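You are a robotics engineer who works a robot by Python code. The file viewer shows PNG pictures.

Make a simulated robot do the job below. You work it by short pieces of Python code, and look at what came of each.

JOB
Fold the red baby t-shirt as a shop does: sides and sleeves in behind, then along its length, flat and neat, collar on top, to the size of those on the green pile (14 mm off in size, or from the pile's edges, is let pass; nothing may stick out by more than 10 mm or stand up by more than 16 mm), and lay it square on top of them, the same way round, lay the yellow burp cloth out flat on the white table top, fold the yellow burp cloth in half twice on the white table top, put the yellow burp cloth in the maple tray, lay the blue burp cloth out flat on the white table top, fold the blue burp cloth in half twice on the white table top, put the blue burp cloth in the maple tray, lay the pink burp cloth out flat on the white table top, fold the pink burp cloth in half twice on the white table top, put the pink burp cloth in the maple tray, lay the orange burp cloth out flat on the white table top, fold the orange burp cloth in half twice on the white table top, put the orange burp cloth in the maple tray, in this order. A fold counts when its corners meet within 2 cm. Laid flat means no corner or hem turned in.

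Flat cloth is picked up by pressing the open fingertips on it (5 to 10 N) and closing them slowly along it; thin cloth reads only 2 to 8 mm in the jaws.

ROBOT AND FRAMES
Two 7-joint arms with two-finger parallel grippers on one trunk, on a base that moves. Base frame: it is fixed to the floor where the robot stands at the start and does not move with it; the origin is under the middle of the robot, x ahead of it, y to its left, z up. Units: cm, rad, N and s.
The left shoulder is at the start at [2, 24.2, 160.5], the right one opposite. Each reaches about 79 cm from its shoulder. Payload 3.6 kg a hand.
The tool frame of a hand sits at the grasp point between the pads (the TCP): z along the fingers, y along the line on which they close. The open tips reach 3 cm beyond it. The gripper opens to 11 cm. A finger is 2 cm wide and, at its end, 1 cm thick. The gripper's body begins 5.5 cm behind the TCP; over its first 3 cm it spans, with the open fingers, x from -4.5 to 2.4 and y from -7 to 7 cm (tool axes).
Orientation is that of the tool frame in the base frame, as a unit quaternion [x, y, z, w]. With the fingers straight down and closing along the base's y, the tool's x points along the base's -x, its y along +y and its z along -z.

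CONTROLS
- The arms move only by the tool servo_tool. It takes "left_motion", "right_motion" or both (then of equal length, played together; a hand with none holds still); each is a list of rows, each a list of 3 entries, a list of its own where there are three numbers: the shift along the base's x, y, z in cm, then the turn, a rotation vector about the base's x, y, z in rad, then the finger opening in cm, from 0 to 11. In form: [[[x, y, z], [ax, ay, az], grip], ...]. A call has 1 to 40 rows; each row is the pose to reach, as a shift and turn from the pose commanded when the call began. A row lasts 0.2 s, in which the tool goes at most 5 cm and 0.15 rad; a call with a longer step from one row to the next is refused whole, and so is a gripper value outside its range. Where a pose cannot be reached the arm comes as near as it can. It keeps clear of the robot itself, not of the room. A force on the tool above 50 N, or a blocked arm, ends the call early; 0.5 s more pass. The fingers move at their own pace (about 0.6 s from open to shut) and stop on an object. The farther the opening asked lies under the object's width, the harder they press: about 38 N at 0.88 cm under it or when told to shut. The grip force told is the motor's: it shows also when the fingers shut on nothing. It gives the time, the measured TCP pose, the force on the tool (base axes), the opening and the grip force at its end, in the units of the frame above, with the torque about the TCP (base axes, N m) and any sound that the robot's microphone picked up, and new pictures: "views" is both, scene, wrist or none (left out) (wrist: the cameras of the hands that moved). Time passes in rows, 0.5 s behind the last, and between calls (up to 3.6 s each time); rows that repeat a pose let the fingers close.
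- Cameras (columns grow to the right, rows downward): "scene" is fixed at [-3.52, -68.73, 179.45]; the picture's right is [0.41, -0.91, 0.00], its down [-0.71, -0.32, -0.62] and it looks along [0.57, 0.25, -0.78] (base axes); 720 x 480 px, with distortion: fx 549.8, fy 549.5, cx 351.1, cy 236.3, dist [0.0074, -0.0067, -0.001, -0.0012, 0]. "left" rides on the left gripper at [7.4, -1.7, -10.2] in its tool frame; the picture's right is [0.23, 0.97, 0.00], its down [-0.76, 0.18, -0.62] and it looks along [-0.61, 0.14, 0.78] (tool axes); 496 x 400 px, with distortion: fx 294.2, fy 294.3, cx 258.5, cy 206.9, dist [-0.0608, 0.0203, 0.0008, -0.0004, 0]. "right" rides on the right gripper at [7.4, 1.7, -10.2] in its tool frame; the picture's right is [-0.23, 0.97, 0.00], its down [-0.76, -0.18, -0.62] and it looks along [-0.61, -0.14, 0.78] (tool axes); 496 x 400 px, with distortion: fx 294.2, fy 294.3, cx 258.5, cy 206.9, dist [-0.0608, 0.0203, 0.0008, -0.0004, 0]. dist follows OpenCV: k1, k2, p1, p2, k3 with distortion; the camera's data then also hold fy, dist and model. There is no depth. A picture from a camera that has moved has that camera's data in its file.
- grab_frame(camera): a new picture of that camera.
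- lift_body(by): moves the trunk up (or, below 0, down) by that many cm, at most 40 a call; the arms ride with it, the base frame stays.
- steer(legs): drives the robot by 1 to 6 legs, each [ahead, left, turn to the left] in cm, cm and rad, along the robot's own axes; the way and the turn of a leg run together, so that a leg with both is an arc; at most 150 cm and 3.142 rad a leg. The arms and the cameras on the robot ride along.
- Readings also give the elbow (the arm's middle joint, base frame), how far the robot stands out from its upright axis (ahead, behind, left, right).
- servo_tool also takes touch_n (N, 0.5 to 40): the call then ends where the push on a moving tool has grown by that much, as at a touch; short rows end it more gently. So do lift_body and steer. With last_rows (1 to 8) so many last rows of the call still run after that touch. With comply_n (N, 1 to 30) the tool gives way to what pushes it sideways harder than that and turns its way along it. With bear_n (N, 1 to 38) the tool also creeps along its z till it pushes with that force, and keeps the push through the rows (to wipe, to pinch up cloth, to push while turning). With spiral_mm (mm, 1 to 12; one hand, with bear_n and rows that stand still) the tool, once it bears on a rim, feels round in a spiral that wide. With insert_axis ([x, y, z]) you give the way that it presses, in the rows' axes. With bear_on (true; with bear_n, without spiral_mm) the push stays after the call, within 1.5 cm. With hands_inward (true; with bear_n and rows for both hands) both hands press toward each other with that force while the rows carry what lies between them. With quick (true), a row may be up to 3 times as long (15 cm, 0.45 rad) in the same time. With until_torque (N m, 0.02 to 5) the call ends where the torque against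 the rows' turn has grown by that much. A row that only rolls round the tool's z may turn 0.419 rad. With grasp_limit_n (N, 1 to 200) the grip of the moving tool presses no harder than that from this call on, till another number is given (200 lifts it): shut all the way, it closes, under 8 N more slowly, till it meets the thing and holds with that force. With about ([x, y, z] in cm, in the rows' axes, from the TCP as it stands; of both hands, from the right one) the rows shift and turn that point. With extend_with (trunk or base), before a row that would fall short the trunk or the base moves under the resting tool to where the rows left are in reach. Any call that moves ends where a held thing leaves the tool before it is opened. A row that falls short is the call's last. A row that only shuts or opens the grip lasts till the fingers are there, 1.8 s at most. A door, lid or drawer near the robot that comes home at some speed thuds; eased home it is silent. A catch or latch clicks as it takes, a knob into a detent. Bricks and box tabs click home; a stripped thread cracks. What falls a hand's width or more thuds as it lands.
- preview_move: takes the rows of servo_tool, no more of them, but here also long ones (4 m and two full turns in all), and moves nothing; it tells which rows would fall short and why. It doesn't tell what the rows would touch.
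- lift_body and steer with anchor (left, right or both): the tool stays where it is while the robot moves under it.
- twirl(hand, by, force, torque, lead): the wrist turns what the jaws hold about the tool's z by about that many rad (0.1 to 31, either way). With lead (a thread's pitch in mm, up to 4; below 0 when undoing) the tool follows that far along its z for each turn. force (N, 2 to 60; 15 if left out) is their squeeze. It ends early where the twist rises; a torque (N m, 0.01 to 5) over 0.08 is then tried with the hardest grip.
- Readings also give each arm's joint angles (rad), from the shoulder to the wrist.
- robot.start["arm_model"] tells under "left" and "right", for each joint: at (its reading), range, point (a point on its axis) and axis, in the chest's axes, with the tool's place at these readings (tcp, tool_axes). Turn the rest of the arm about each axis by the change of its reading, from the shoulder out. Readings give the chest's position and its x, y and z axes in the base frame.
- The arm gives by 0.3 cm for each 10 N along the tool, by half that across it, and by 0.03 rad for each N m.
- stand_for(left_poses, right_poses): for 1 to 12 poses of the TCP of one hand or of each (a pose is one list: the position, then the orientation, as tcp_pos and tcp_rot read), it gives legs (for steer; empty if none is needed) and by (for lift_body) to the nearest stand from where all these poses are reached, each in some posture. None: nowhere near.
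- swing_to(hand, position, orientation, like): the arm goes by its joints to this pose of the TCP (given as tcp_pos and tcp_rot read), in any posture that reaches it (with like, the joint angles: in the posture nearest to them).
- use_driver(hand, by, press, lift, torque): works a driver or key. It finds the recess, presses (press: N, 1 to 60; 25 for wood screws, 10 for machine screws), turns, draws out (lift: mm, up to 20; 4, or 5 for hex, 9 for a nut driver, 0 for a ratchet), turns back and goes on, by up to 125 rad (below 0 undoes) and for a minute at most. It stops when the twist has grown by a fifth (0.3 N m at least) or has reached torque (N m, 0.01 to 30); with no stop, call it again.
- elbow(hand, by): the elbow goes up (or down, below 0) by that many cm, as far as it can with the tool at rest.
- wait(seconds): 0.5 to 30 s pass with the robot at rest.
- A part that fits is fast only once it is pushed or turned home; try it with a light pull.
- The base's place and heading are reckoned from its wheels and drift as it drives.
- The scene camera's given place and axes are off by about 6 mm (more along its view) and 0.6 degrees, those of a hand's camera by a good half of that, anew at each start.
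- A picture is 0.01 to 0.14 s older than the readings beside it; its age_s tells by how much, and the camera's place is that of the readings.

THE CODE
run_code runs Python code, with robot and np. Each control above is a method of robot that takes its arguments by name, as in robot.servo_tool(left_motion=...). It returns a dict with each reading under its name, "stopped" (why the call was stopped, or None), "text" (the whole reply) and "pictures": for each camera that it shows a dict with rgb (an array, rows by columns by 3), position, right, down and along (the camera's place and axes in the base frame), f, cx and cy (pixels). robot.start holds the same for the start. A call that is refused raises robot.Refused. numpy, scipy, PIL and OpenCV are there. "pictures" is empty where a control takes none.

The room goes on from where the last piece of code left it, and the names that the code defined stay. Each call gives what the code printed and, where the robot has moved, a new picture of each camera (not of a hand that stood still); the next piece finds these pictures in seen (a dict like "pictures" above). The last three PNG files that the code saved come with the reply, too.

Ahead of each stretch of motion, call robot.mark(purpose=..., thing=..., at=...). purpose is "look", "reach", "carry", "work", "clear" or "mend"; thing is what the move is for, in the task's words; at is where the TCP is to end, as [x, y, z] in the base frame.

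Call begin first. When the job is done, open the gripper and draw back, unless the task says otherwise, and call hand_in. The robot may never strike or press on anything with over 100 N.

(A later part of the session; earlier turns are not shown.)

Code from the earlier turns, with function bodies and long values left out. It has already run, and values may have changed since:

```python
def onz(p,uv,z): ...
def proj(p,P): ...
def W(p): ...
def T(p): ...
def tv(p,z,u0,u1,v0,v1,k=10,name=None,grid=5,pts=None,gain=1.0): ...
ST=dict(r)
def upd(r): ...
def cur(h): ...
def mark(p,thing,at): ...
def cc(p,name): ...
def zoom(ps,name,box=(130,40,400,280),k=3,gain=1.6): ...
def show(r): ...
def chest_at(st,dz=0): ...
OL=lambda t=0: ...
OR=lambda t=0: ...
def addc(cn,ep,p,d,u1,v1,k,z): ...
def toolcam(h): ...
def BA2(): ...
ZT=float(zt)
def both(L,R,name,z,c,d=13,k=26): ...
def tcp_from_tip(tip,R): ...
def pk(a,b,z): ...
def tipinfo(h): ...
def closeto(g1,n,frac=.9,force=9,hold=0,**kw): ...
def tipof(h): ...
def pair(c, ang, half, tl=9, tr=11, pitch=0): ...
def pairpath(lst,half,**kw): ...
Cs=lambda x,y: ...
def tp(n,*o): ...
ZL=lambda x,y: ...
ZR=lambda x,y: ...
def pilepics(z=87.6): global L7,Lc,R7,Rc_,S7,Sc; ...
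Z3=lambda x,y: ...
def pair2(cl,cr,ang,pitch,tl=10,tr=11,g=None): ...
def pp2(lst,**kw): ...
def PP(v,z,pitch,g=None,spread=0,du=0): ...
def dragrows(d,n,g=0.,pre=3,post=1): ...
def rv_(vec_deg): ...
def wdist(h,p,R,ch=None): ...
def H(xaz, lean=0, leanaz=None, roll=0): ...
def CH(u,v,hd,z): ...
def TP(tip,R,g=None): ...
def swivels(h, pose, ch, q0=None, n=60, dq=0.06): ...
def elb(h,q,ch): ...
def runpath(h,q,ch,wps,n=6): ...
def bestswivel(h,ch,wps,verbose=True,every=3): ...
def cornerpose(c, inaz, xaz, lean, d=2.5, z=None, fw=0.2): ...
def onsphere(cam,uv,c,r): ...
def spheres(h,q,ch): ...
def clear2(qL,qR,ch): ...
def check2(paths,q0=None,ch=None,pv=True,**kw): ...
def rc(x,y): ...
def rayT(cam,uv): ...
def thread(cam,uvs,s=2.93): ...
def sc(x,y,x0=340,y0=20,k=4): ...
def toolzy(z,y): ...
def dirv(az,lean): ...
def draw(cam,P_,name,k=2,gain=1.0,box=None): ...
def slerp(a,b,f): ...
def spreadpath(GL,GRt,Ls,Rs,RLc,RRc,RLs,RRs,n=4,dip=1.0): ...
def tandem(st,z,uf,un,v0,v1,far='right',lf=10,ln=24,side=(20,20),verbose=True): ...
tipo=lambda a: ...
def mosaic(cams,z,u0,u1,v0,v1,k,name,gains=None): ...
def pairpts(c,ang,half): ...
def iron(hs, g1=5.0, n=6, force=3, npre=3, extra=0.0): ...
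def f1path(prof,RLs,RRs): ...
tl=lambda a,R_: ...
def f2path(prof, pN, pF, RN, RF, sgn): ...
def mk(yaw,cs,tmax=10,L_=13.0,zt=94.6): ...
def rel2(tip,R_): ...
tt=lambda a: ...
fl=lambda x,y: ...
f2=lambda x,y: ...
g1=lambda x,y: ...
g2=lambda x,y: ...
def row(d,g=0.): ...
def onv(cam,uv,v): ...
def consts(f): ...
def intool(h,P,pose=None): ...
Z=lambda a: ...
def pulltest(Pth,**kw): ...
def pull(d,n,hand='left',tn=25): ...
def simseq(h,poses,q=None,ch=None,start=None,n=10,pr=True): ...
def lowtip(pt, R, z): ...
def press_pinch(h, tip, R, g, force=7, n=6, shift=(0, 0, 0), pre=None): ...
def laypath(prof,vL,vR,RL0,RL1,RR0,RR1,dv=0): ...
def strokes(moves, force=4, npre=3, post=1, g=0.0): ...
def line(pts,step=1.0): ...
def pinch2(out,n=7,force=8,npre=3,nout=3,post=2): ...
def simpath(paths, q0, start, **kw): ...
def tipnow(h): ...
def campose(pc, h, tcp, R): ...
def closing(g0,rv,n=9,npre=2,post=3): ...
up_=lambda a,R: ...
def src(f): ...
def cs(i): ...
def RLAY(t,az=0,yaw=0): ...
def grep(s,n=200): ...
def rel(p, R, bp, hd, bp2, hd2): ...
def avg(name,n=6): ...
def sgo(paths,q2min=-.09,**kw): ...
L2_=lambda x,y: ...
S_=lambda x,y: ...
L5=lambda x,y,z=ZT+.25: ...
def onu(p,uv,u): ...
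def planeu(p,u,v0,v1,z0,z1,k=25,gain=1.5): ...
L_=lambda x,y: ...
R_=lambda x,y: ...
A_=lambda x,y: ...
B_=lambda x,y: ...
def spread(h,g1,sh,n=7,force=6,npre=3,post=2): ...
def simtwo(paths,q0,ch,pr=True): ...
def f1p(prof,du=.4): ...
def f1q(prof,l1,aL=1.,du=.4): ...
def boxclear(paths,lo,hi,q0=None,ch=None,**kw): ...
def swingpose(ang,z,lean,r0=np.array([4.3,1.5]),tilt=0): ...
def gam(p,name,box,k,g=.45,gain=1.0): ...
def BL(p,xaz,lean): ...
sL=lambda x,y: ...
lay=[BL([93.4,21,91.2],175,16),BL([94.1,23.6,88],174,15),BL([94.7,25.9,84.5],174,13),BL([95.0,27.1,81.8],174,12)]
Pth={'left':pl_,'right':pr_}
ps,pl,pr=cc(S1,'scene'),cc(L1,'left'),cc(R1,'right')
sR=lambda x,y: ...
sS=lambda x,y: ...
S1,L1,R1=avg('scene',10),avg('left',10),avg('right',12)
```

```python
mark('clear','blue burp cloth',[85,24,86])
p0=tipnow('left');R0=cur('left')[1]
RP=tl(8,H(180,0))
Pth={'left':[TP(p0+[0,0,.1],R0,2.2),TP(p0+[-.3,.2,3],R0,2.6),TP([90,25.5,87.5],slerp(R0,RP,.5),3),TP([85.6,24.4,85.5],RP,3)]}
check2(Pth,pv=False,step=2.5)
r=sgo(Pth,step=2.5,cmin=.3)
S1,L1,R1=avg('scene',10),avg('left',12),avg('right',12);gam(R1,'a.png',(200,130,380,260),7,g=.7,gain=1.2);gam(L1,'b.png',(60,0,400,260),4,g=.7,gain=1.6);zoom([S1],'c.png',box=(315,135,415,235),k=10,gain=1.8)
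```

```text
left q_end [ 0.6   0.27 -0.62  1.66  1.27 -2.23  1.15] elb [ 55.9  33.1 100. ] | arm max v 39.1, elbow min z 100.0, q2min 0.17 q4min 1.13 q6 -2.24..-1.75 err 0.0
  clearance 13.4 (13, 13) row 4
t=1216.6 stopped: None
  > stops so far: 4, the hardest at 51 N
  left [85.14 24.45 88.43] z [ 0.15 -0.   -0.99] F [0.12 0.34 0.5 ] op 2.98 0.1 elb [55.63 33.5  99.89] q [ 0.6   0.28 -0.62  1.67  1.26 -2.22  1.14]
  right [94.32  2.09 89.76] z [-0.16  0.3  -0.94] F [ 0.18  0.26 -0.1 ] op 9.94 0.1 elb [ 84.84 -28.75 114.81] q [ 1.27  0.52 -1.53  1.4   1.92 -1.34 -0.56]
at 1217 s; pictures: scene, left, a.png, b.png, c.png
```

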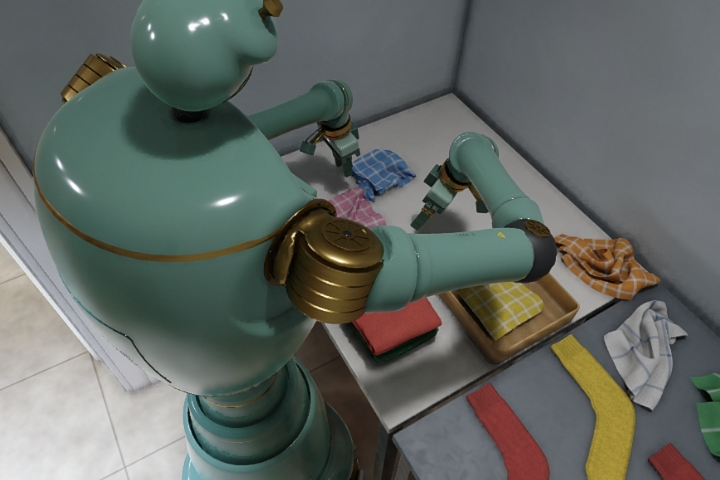

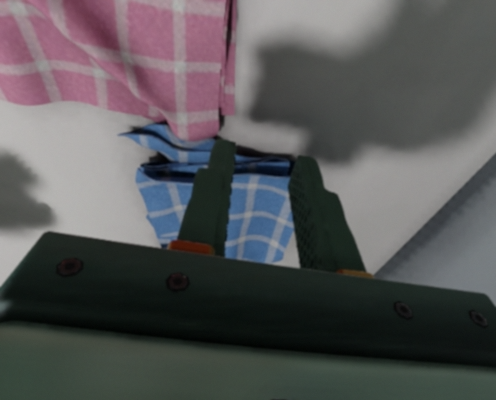

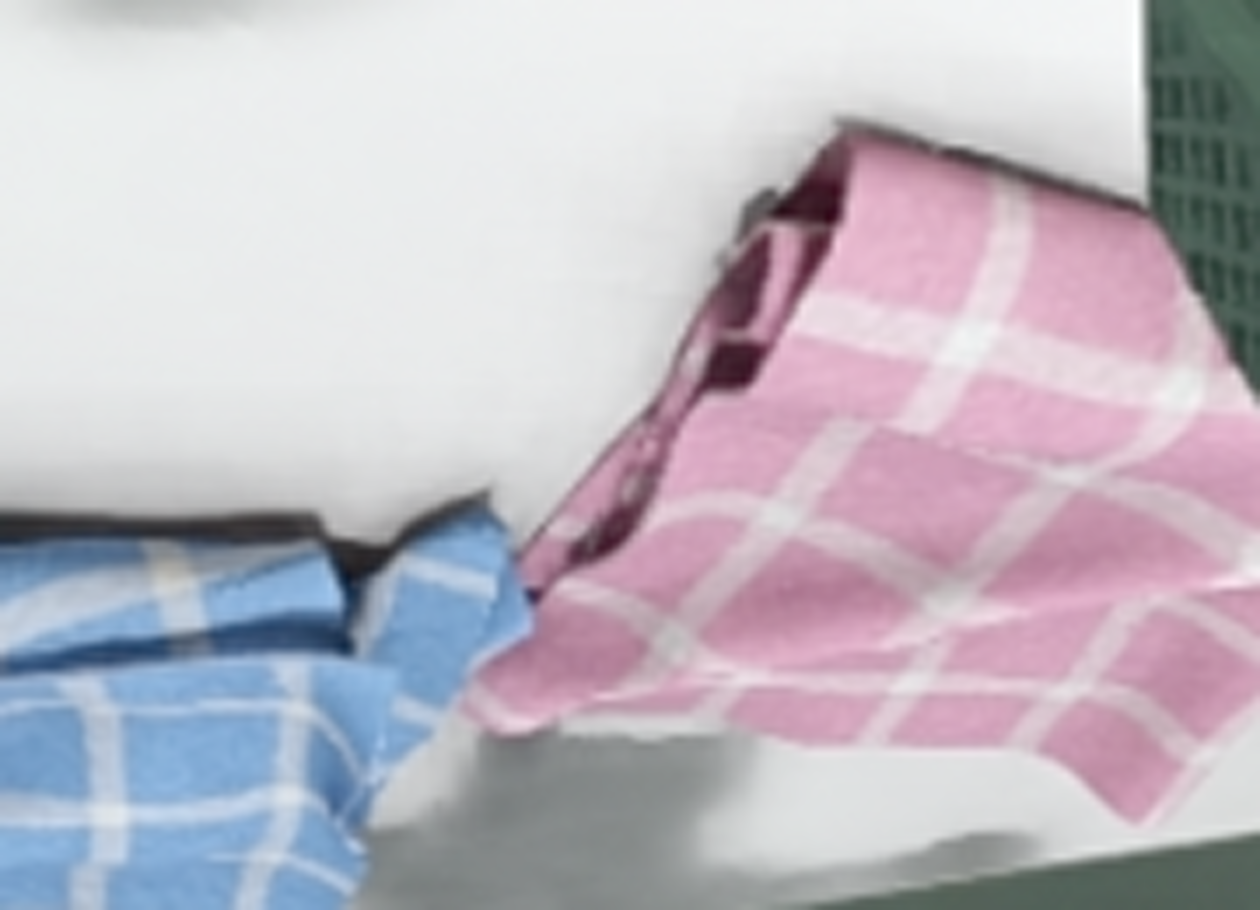

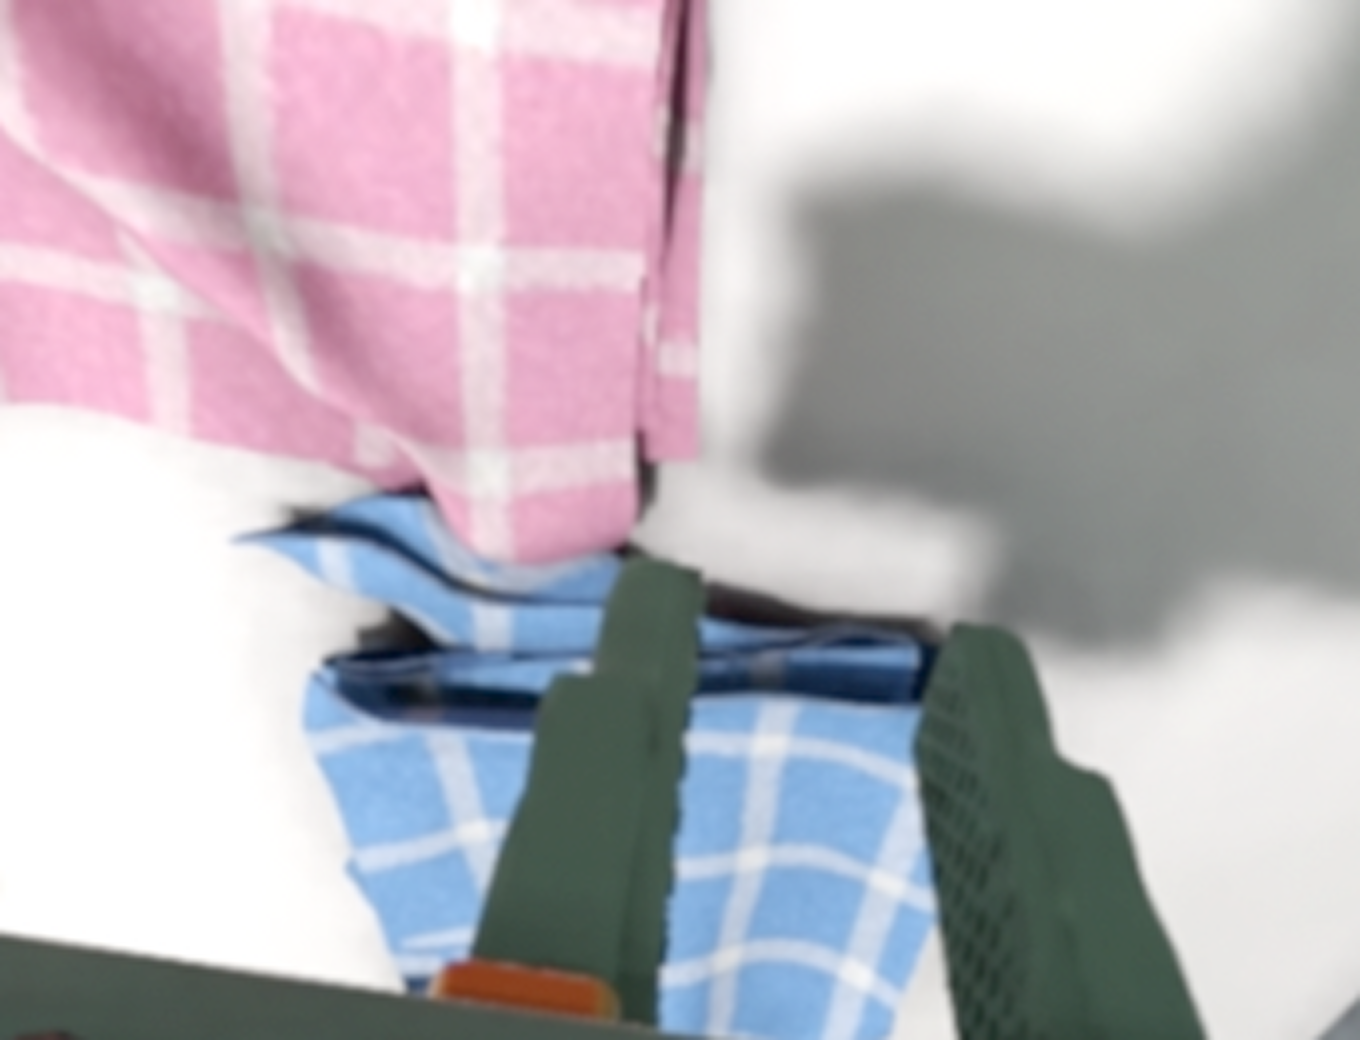

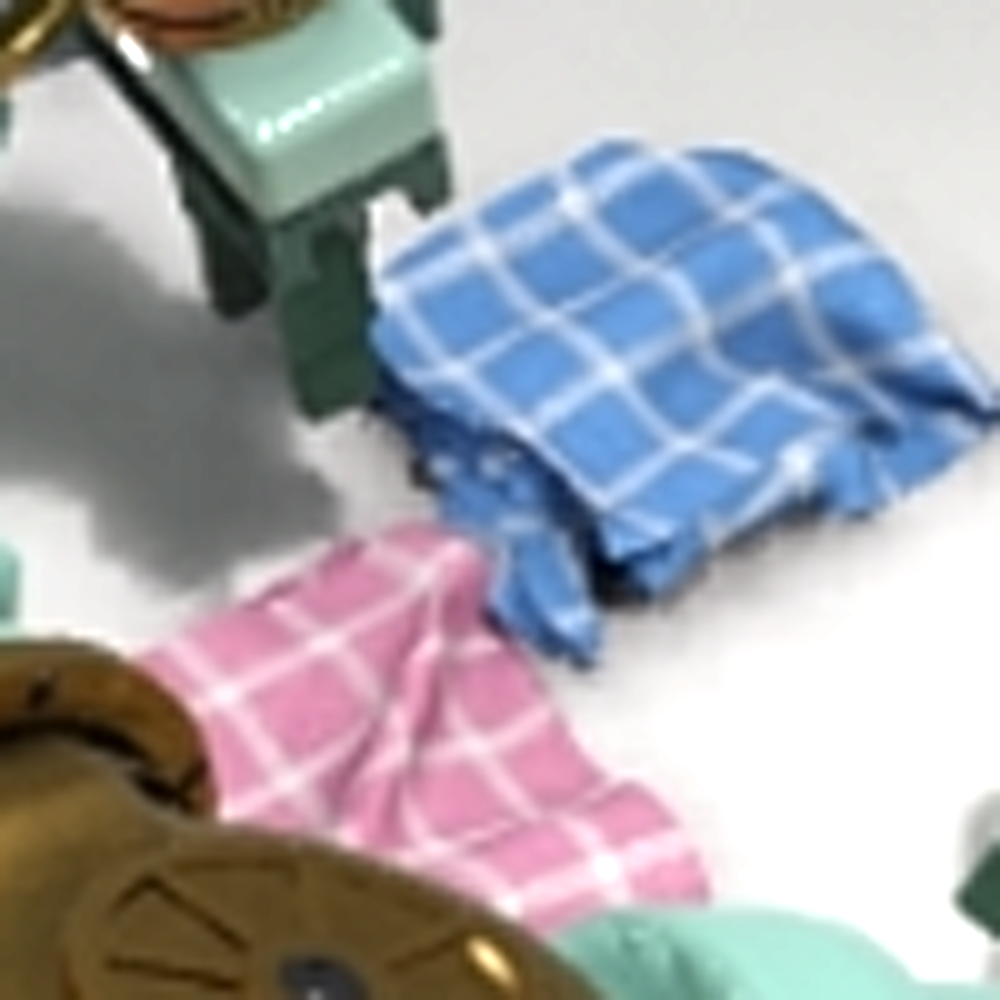

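```python
ps,pl,pr=cc(S1,'scene'),cc(L1,'left'),cc(R1,'right')
sR=lambda x,y:(200+x/7,130+y/7);sS=lambda x,y:(315+x/10,135+y/10);sL=lambda x,y:(60+x/4,y/4)
tp('pink tip',(pr,sR(458,712)),(pl,sL(632,538)))
tp('last X',(pl,sL(485,478)),(ps,sS(437,575)))
tp('2nd X',(pl,sL(480,262)),(ps,sS(325,640)))
tp('blue corner',(pr,sR(485,508)),(pl,sL(235,542)),(ps,sS(587,660)))
for n,uv,z in[('inner R',sL(697,460),80.4),('inner R',sL(697,460),80.15),('inner L',sL(645,432),80.8),('hem',sL(706,20),80.3),('top hem',sL(660,20),81),('bottom hem',sL(365,480),80.15)]: print(n,T(onz(pl,uv,z)).round(2))
print('bottom corner',T(onz(pr,sR(522,570),80.15)).round(2))
L2=avg('left',30);gam(L2,'a.png',(150,60,260,160),11,g=.6,gain=1.5)
tv(cc(L2,'left'),ZT+.6,78,93,10,26,60,'b.png',grid=1,gain=1.7);
```

```text
pink tip [87.47 21.82 80.69] [0.01, 0.01]
last X [86.38 19.49 81.37] [0.09, 0.09]
2nd X [83.17 19.24 81.07] [0.15, 0.15]
blue corner [88.68 15.57 80.84] [0.27, 0.31, 0.44]
inner R [85.99 22.64 80.4 ]
inner R [86.13 22.64 80.15]
inner L [85.48 21.78 80.8 ]
hem [79.98 21.72 80.3 ]
top hem [79.96 21.21 81.  ]
bottom hem [87.75 17.31 80.15]
bottom corner [87.5  18.05 80.15]
at 1217 s; pictures: a.png, b.png
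```

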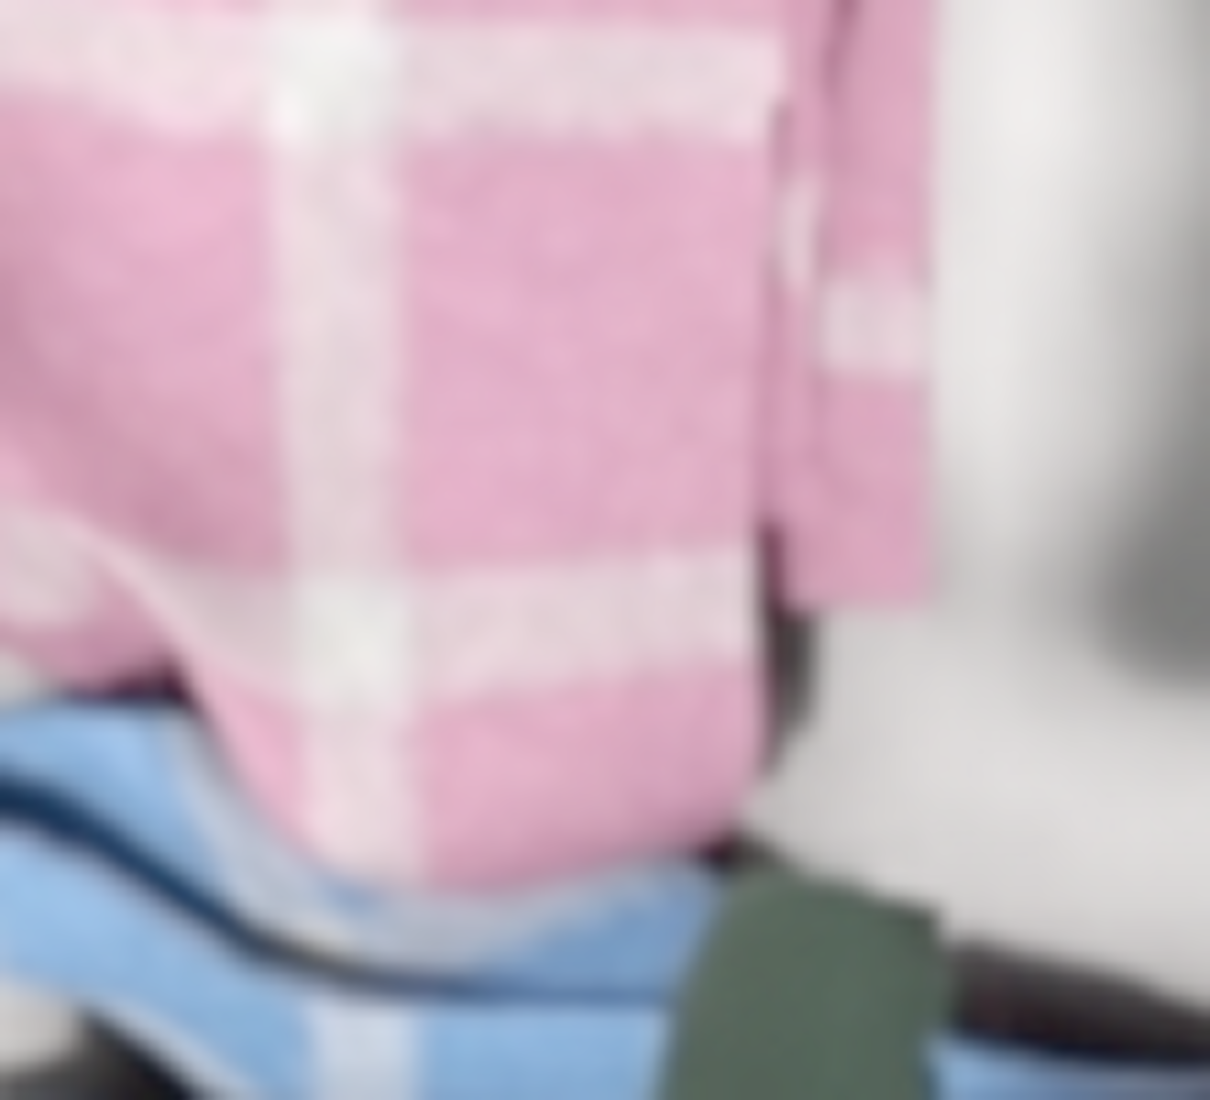

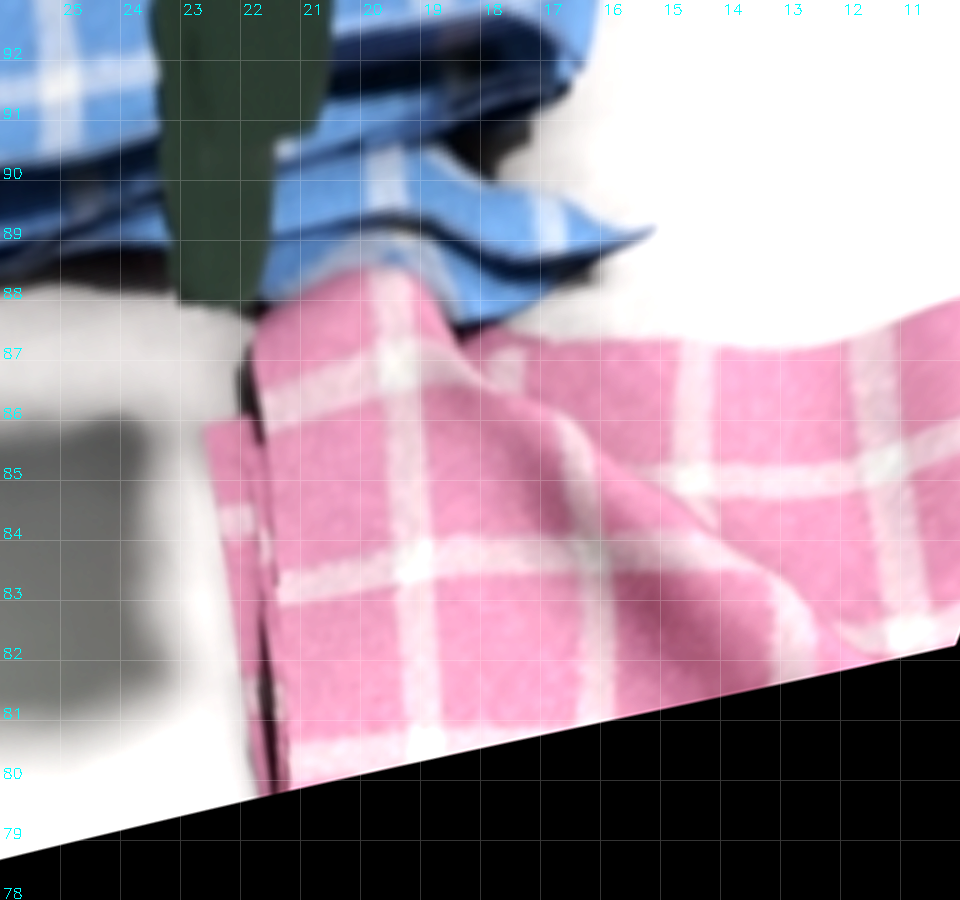

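```python
RQ=H(186,8,96)
Pth={'left':[TP([84.9,23.6,83.2],slerp(cur('left')[1],RQ,.7),.8),TP([84.6,23.1,81.1],RQ,0)]}
check2(Pth,pv=False,step=2)
mark('reach','pink burp cloth',[84.6,23.05,83.3])
r=sgo(Pth,step=2,cmin=.2)
tipinfo('left')
L1,R1=avg('left',12),avg('right',12);gam(R1,'a.png',(200,130,380,260),7,g=.7,gain=1.2);gam(L1,'b.png',(150,40,350,220),6,g=.6,gain=1.6)
pl=cc(L1,'left')
for q in([86.05,22.64,80.3],[85.5,21.8,80.8],[83.6,22.25,80.3],[83.6,22.05,80.3],[85.6,22.2,80.3]): print(q,((np.array(proj(pl,W(q))).ravel()[:2]-[150,40])*6).round())
```

```text
left q_end [ 0.63  0.16 -0.72  1.45  1.19 -2.31  1.32] elb [57.9 29.9 99.9] | arm max v 38.8, elbow min z 99.9, q2min 0.16 q4min 1.45 q6 -2.33..-2.24 err 0.0
  clearance 11.5 (13, 23) row 4
t=1218.2 stopped: None
  > stops so far: 4, the hardest at 51 N
  left [84.71 22.74 84.05] z [-0.01  0.14 -0.99] F [-0.17  0.74  0.4 ] op 0.01 29.4 elb [ 57.9   30.   100.07] q [ 0.63  0.16 -0.72  1.45  1.19 -2.31  1.32]
  right [94.31  2.09 89.76] z [-0.16  0.3  -0.94] F [-0.84  0.13  0.3 ] op 9.94 0.0 elb [ 84.84 -28.75 114.81] q [ 1.27  0.52 -1.53  1.4   1.92 -1.34 -0.56]
left pad low edges [[83.68, 23.05, 81.08], [85.67, 23.26, 81.08], [83.68, 23.04, 81.08], [85.67, 23.25, 81.08]]
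[86.05, 22.64, 80.3] [570. 823.]
[85.5, 21.8, 80.8] [504. 785.]
[83.6, 22.25, 80.3] [614. 580.]
[83.6, 22.05, 80.3] [592. 575.]
[85.6, 22.2, 80.3] [539. 773.]
at 1218 s; pictures: scene, left, a.png, b.png
```

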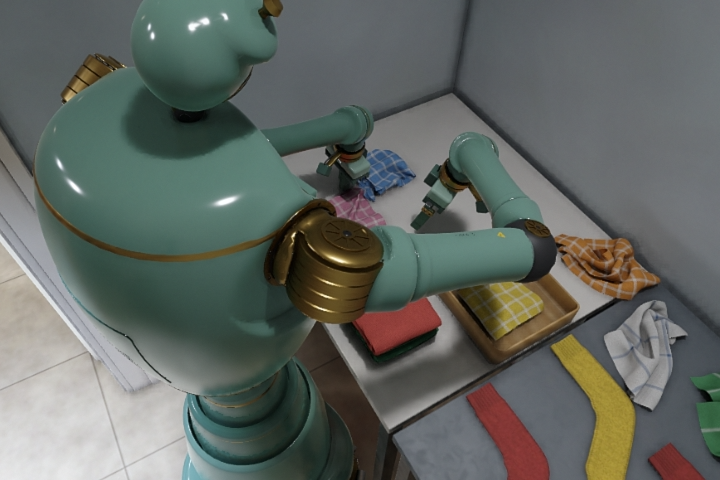

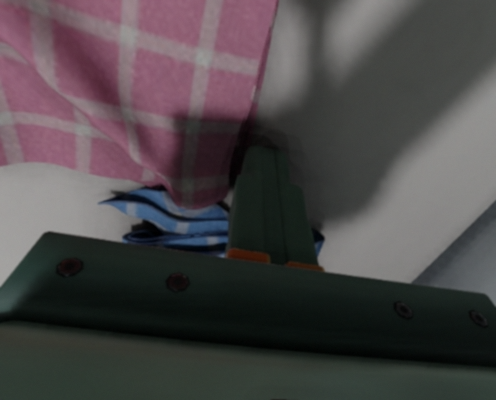

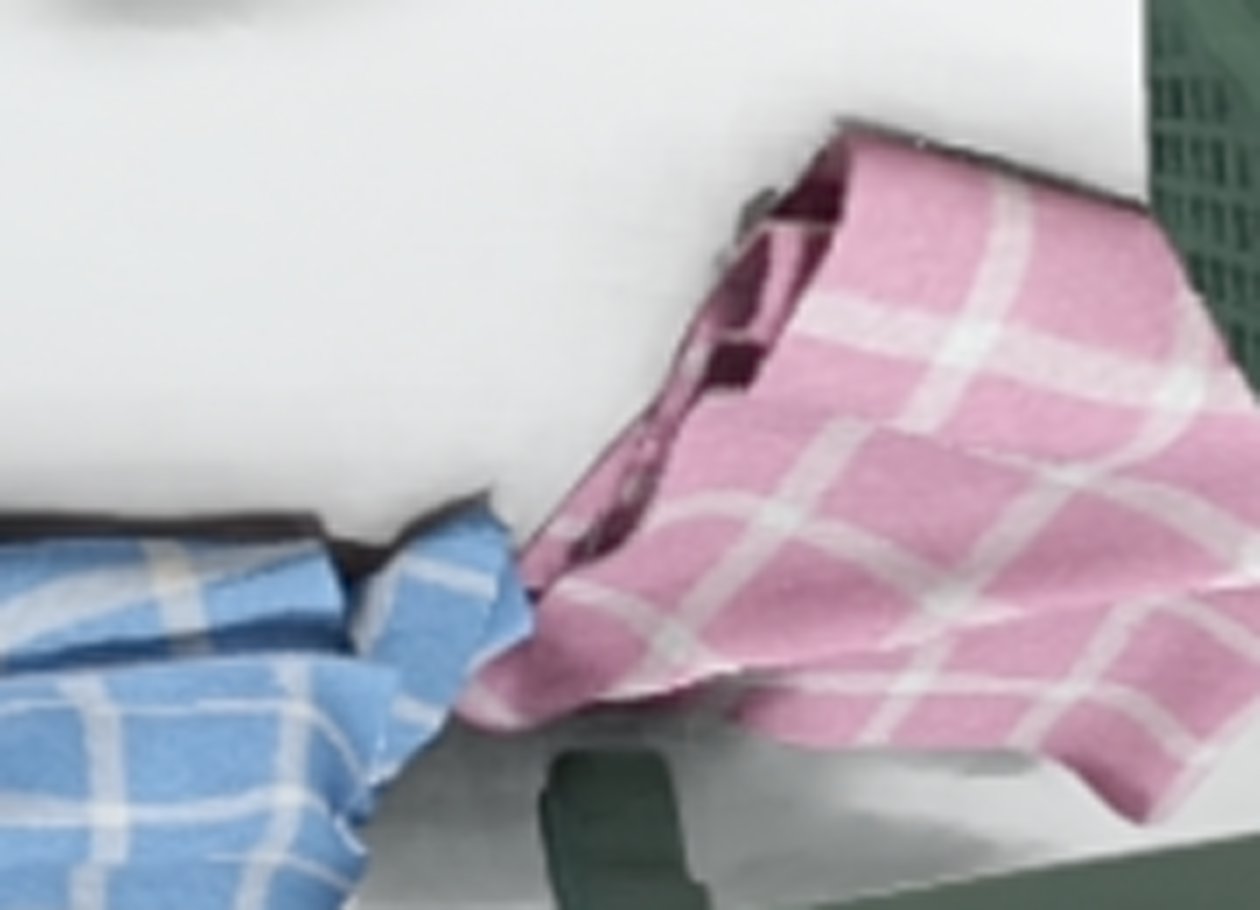

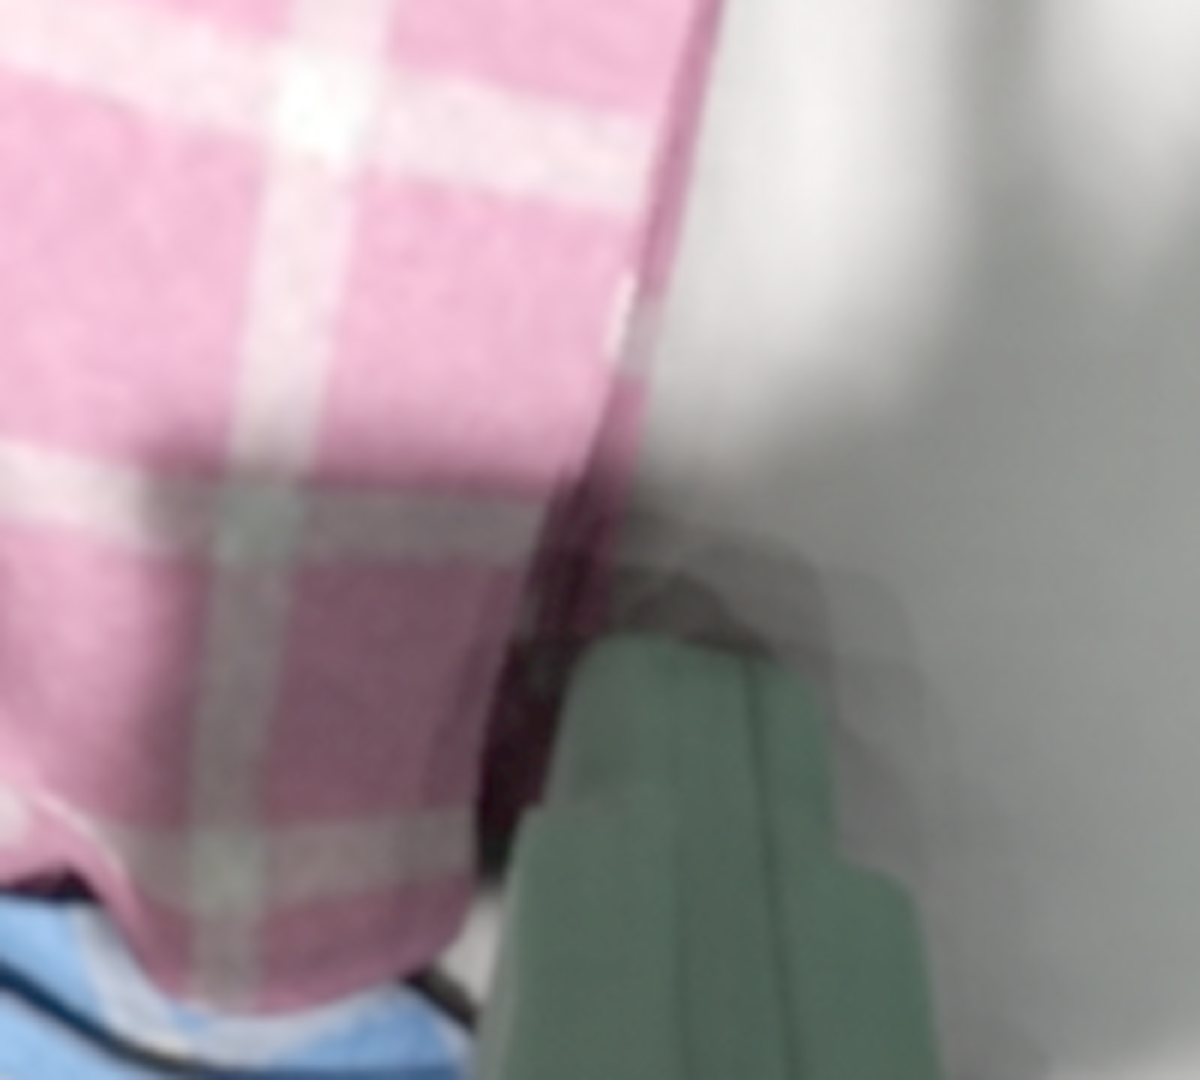

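```python
mark('work','pink burp cloth',[85.5,19.7,83.3])
r=upd(robot.servo_tool(left_motion=[row([0,-.35,-.3]),row([0,-.45,-.72])],views='none'))
rw=[row([0,0,0])]*3+[row(d) for d in line([[.8,-2.6,0]],.35)]
r=upd(robot.servo_tool(left_motion=rw,bear_n=4,views='none'));show(r);tipinfo('left')
L1,R1=avg('left',12),avg('right',16);gam(R1,'a.png',(200,130,380,260),7,g=.6,gain=1.2);gam(L1,'b.png',(100,20,350,240),5,g=.6,gain=1.6);zoom([avg('scene',10)],'c.png',box=(315,150,405,235),k=10,gain=1.8)
```

```text
t=1221.6 stopped: None
  > stops so far: 4, the hardest at 51 N
  left [85.47 19.64 83.29] z [-0.01  0.14 -0.99] F [0.66 0.12 2.8 ] op 0.01 29.4 elb [ 59.16  27.87 100.1 ] q [ 0.65  0.09 -0.76  1.38  1.13 -2.27  1.33]
  right [94.3   2.08 89.76] z [-0.16  0.3  -0.94] F [ 0.6 -0.3  0.5] op 9.94 0.1 elb [ 84.84 -28.75 114.81] q [ 1.27  0.52 -1.53  1.4   1.92 -1.34 -0.56]
left pad low edges [[84.44, 19.96, 80.32], [86.43, 20.18, 80.32], [84.44, 19.95, 80.32], [86.43, 20.17, 80.32]]
at 1222 s; pictures: scene, left, a.png, b.png, c.png
```

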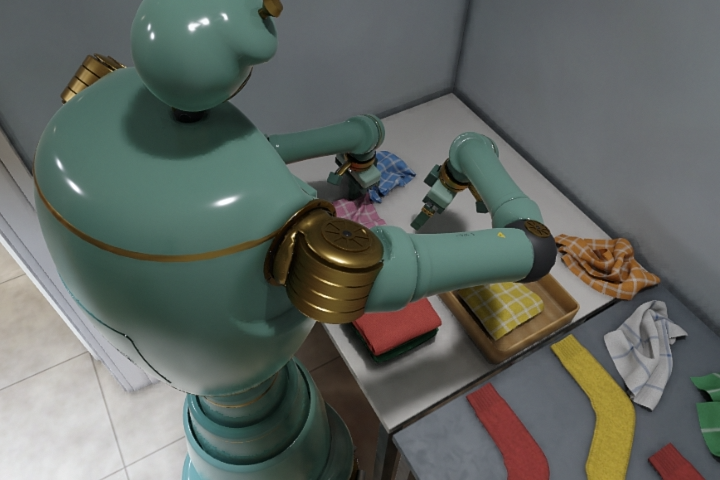

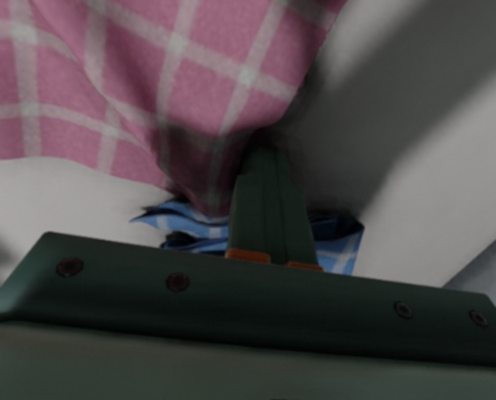

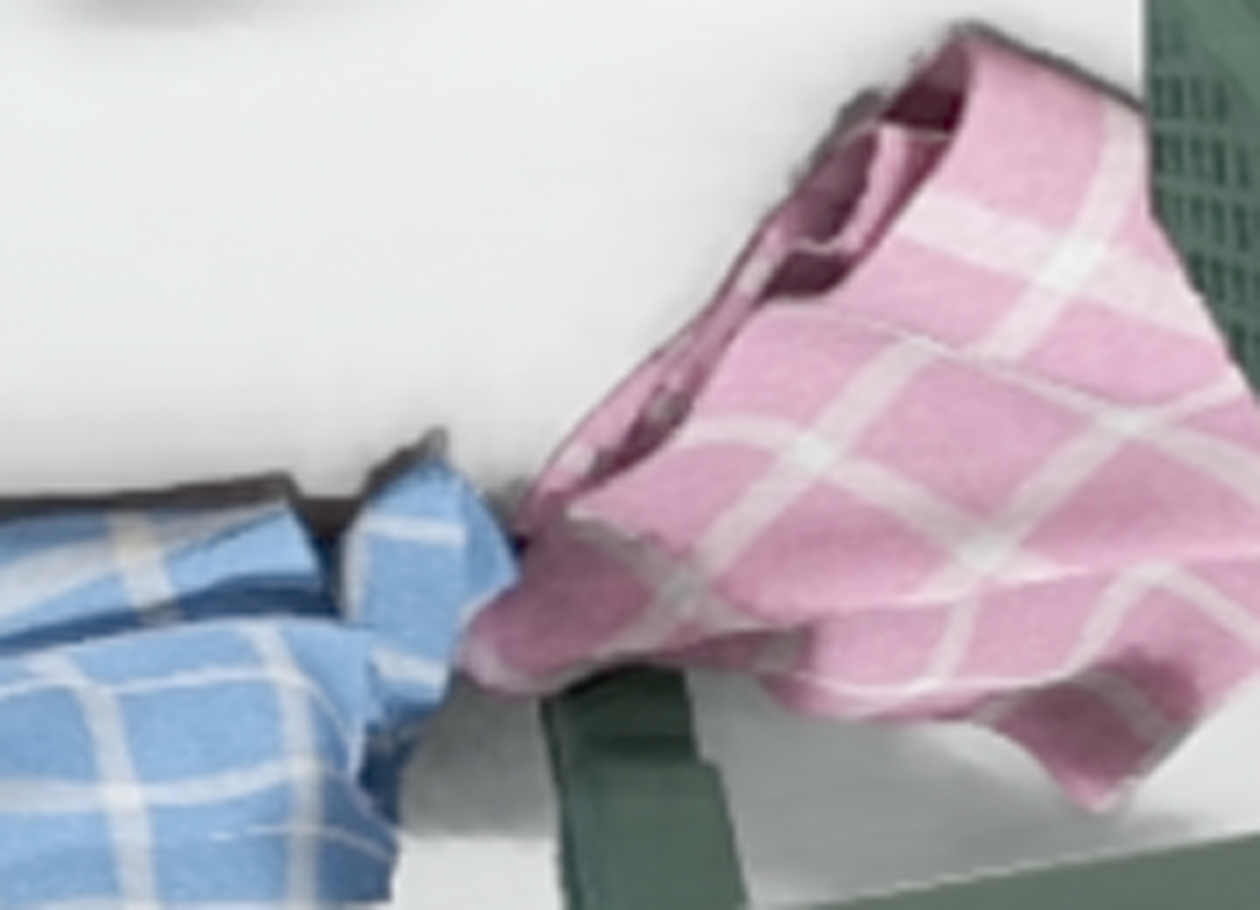

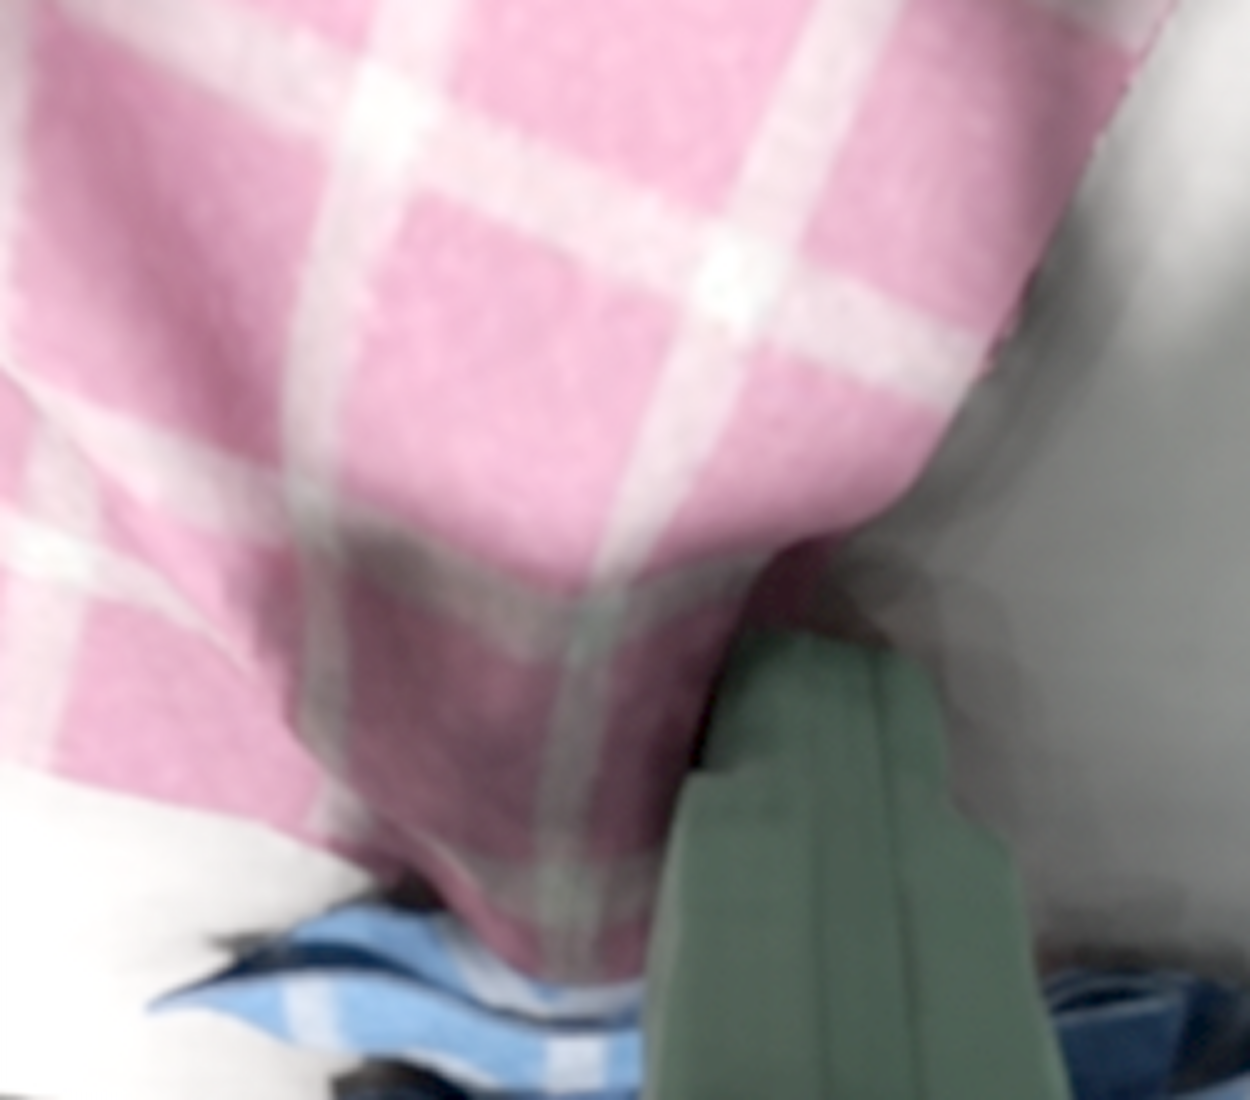

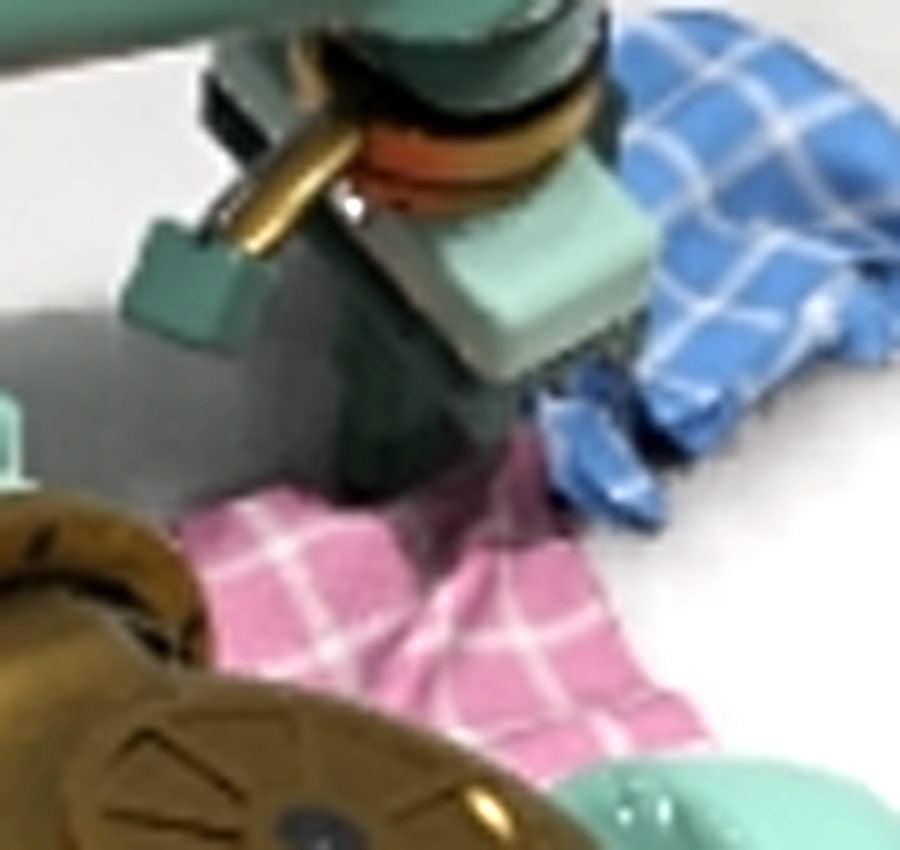

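```python
R2=avg('right',30);pr=cc(R2,'right');pl=cc(L1,'left')
sR=lambda x,y:(200+x/7,130+y/7);sL=lambda x,y:(100+x/5,20+y/5)
for n,uv,z in[('bottom corner',sR(512,530),80.1),('bottom stripe',sR(562,455),80.1),('bottom hem',sR(620,385),80.1),('bottom hem',sR(720,300),80.1),('nose',sR(965,30),80.2),('inner hem',sR(600,462),80.4),('inner hem',sR(650,400),80.4),('inner hem',sR(700,345),80.4),('blue corner',sR(437,462),80.8)]: print(n,T(onz(pr,uv,z)).round(2))
tp('last X',(pl,sL(570,900)),(pr,sR(500,672)))
tp('top hem stripe',(pl,sL(335,835)),(pr,sR(570,515)))
gam(R2,'a.png',(255,140,345,230),13,g=.6,gain=1.2)
p2=dict(pr);p2['rgb']=(np.clip((R2['rgb']/255.*1.2)**.6,0,1)*255).astype(np.uint8)
tv(p2,ZT+.2,82,92,4,22,70,'b.png',grid=1);
```

```text
bottom corner [87.96 17.05 80.1 ]
bottom stripe [87.87 15.   80.1 ]
bottom hem [87.63 13.25 80.1 ]
bottom hem [86.97 11.25 80.1 ]
nose [86.17  6.11 80.2 ]
inner hem [87.44 14.67 80.4 ]
inner hem [87.28 13.13 80.4 ]
inner hem [87.06 11.84 80.4 ]
blue corner [89.95 14.48 80.8 ]
last X [87.67 18.25 81.57] [0.36, 0.36]
top hem stripe [87.61 15.68 80.7 ] [0.04, 0.04]
at 1222 s; pictures: a.png, b.png
```

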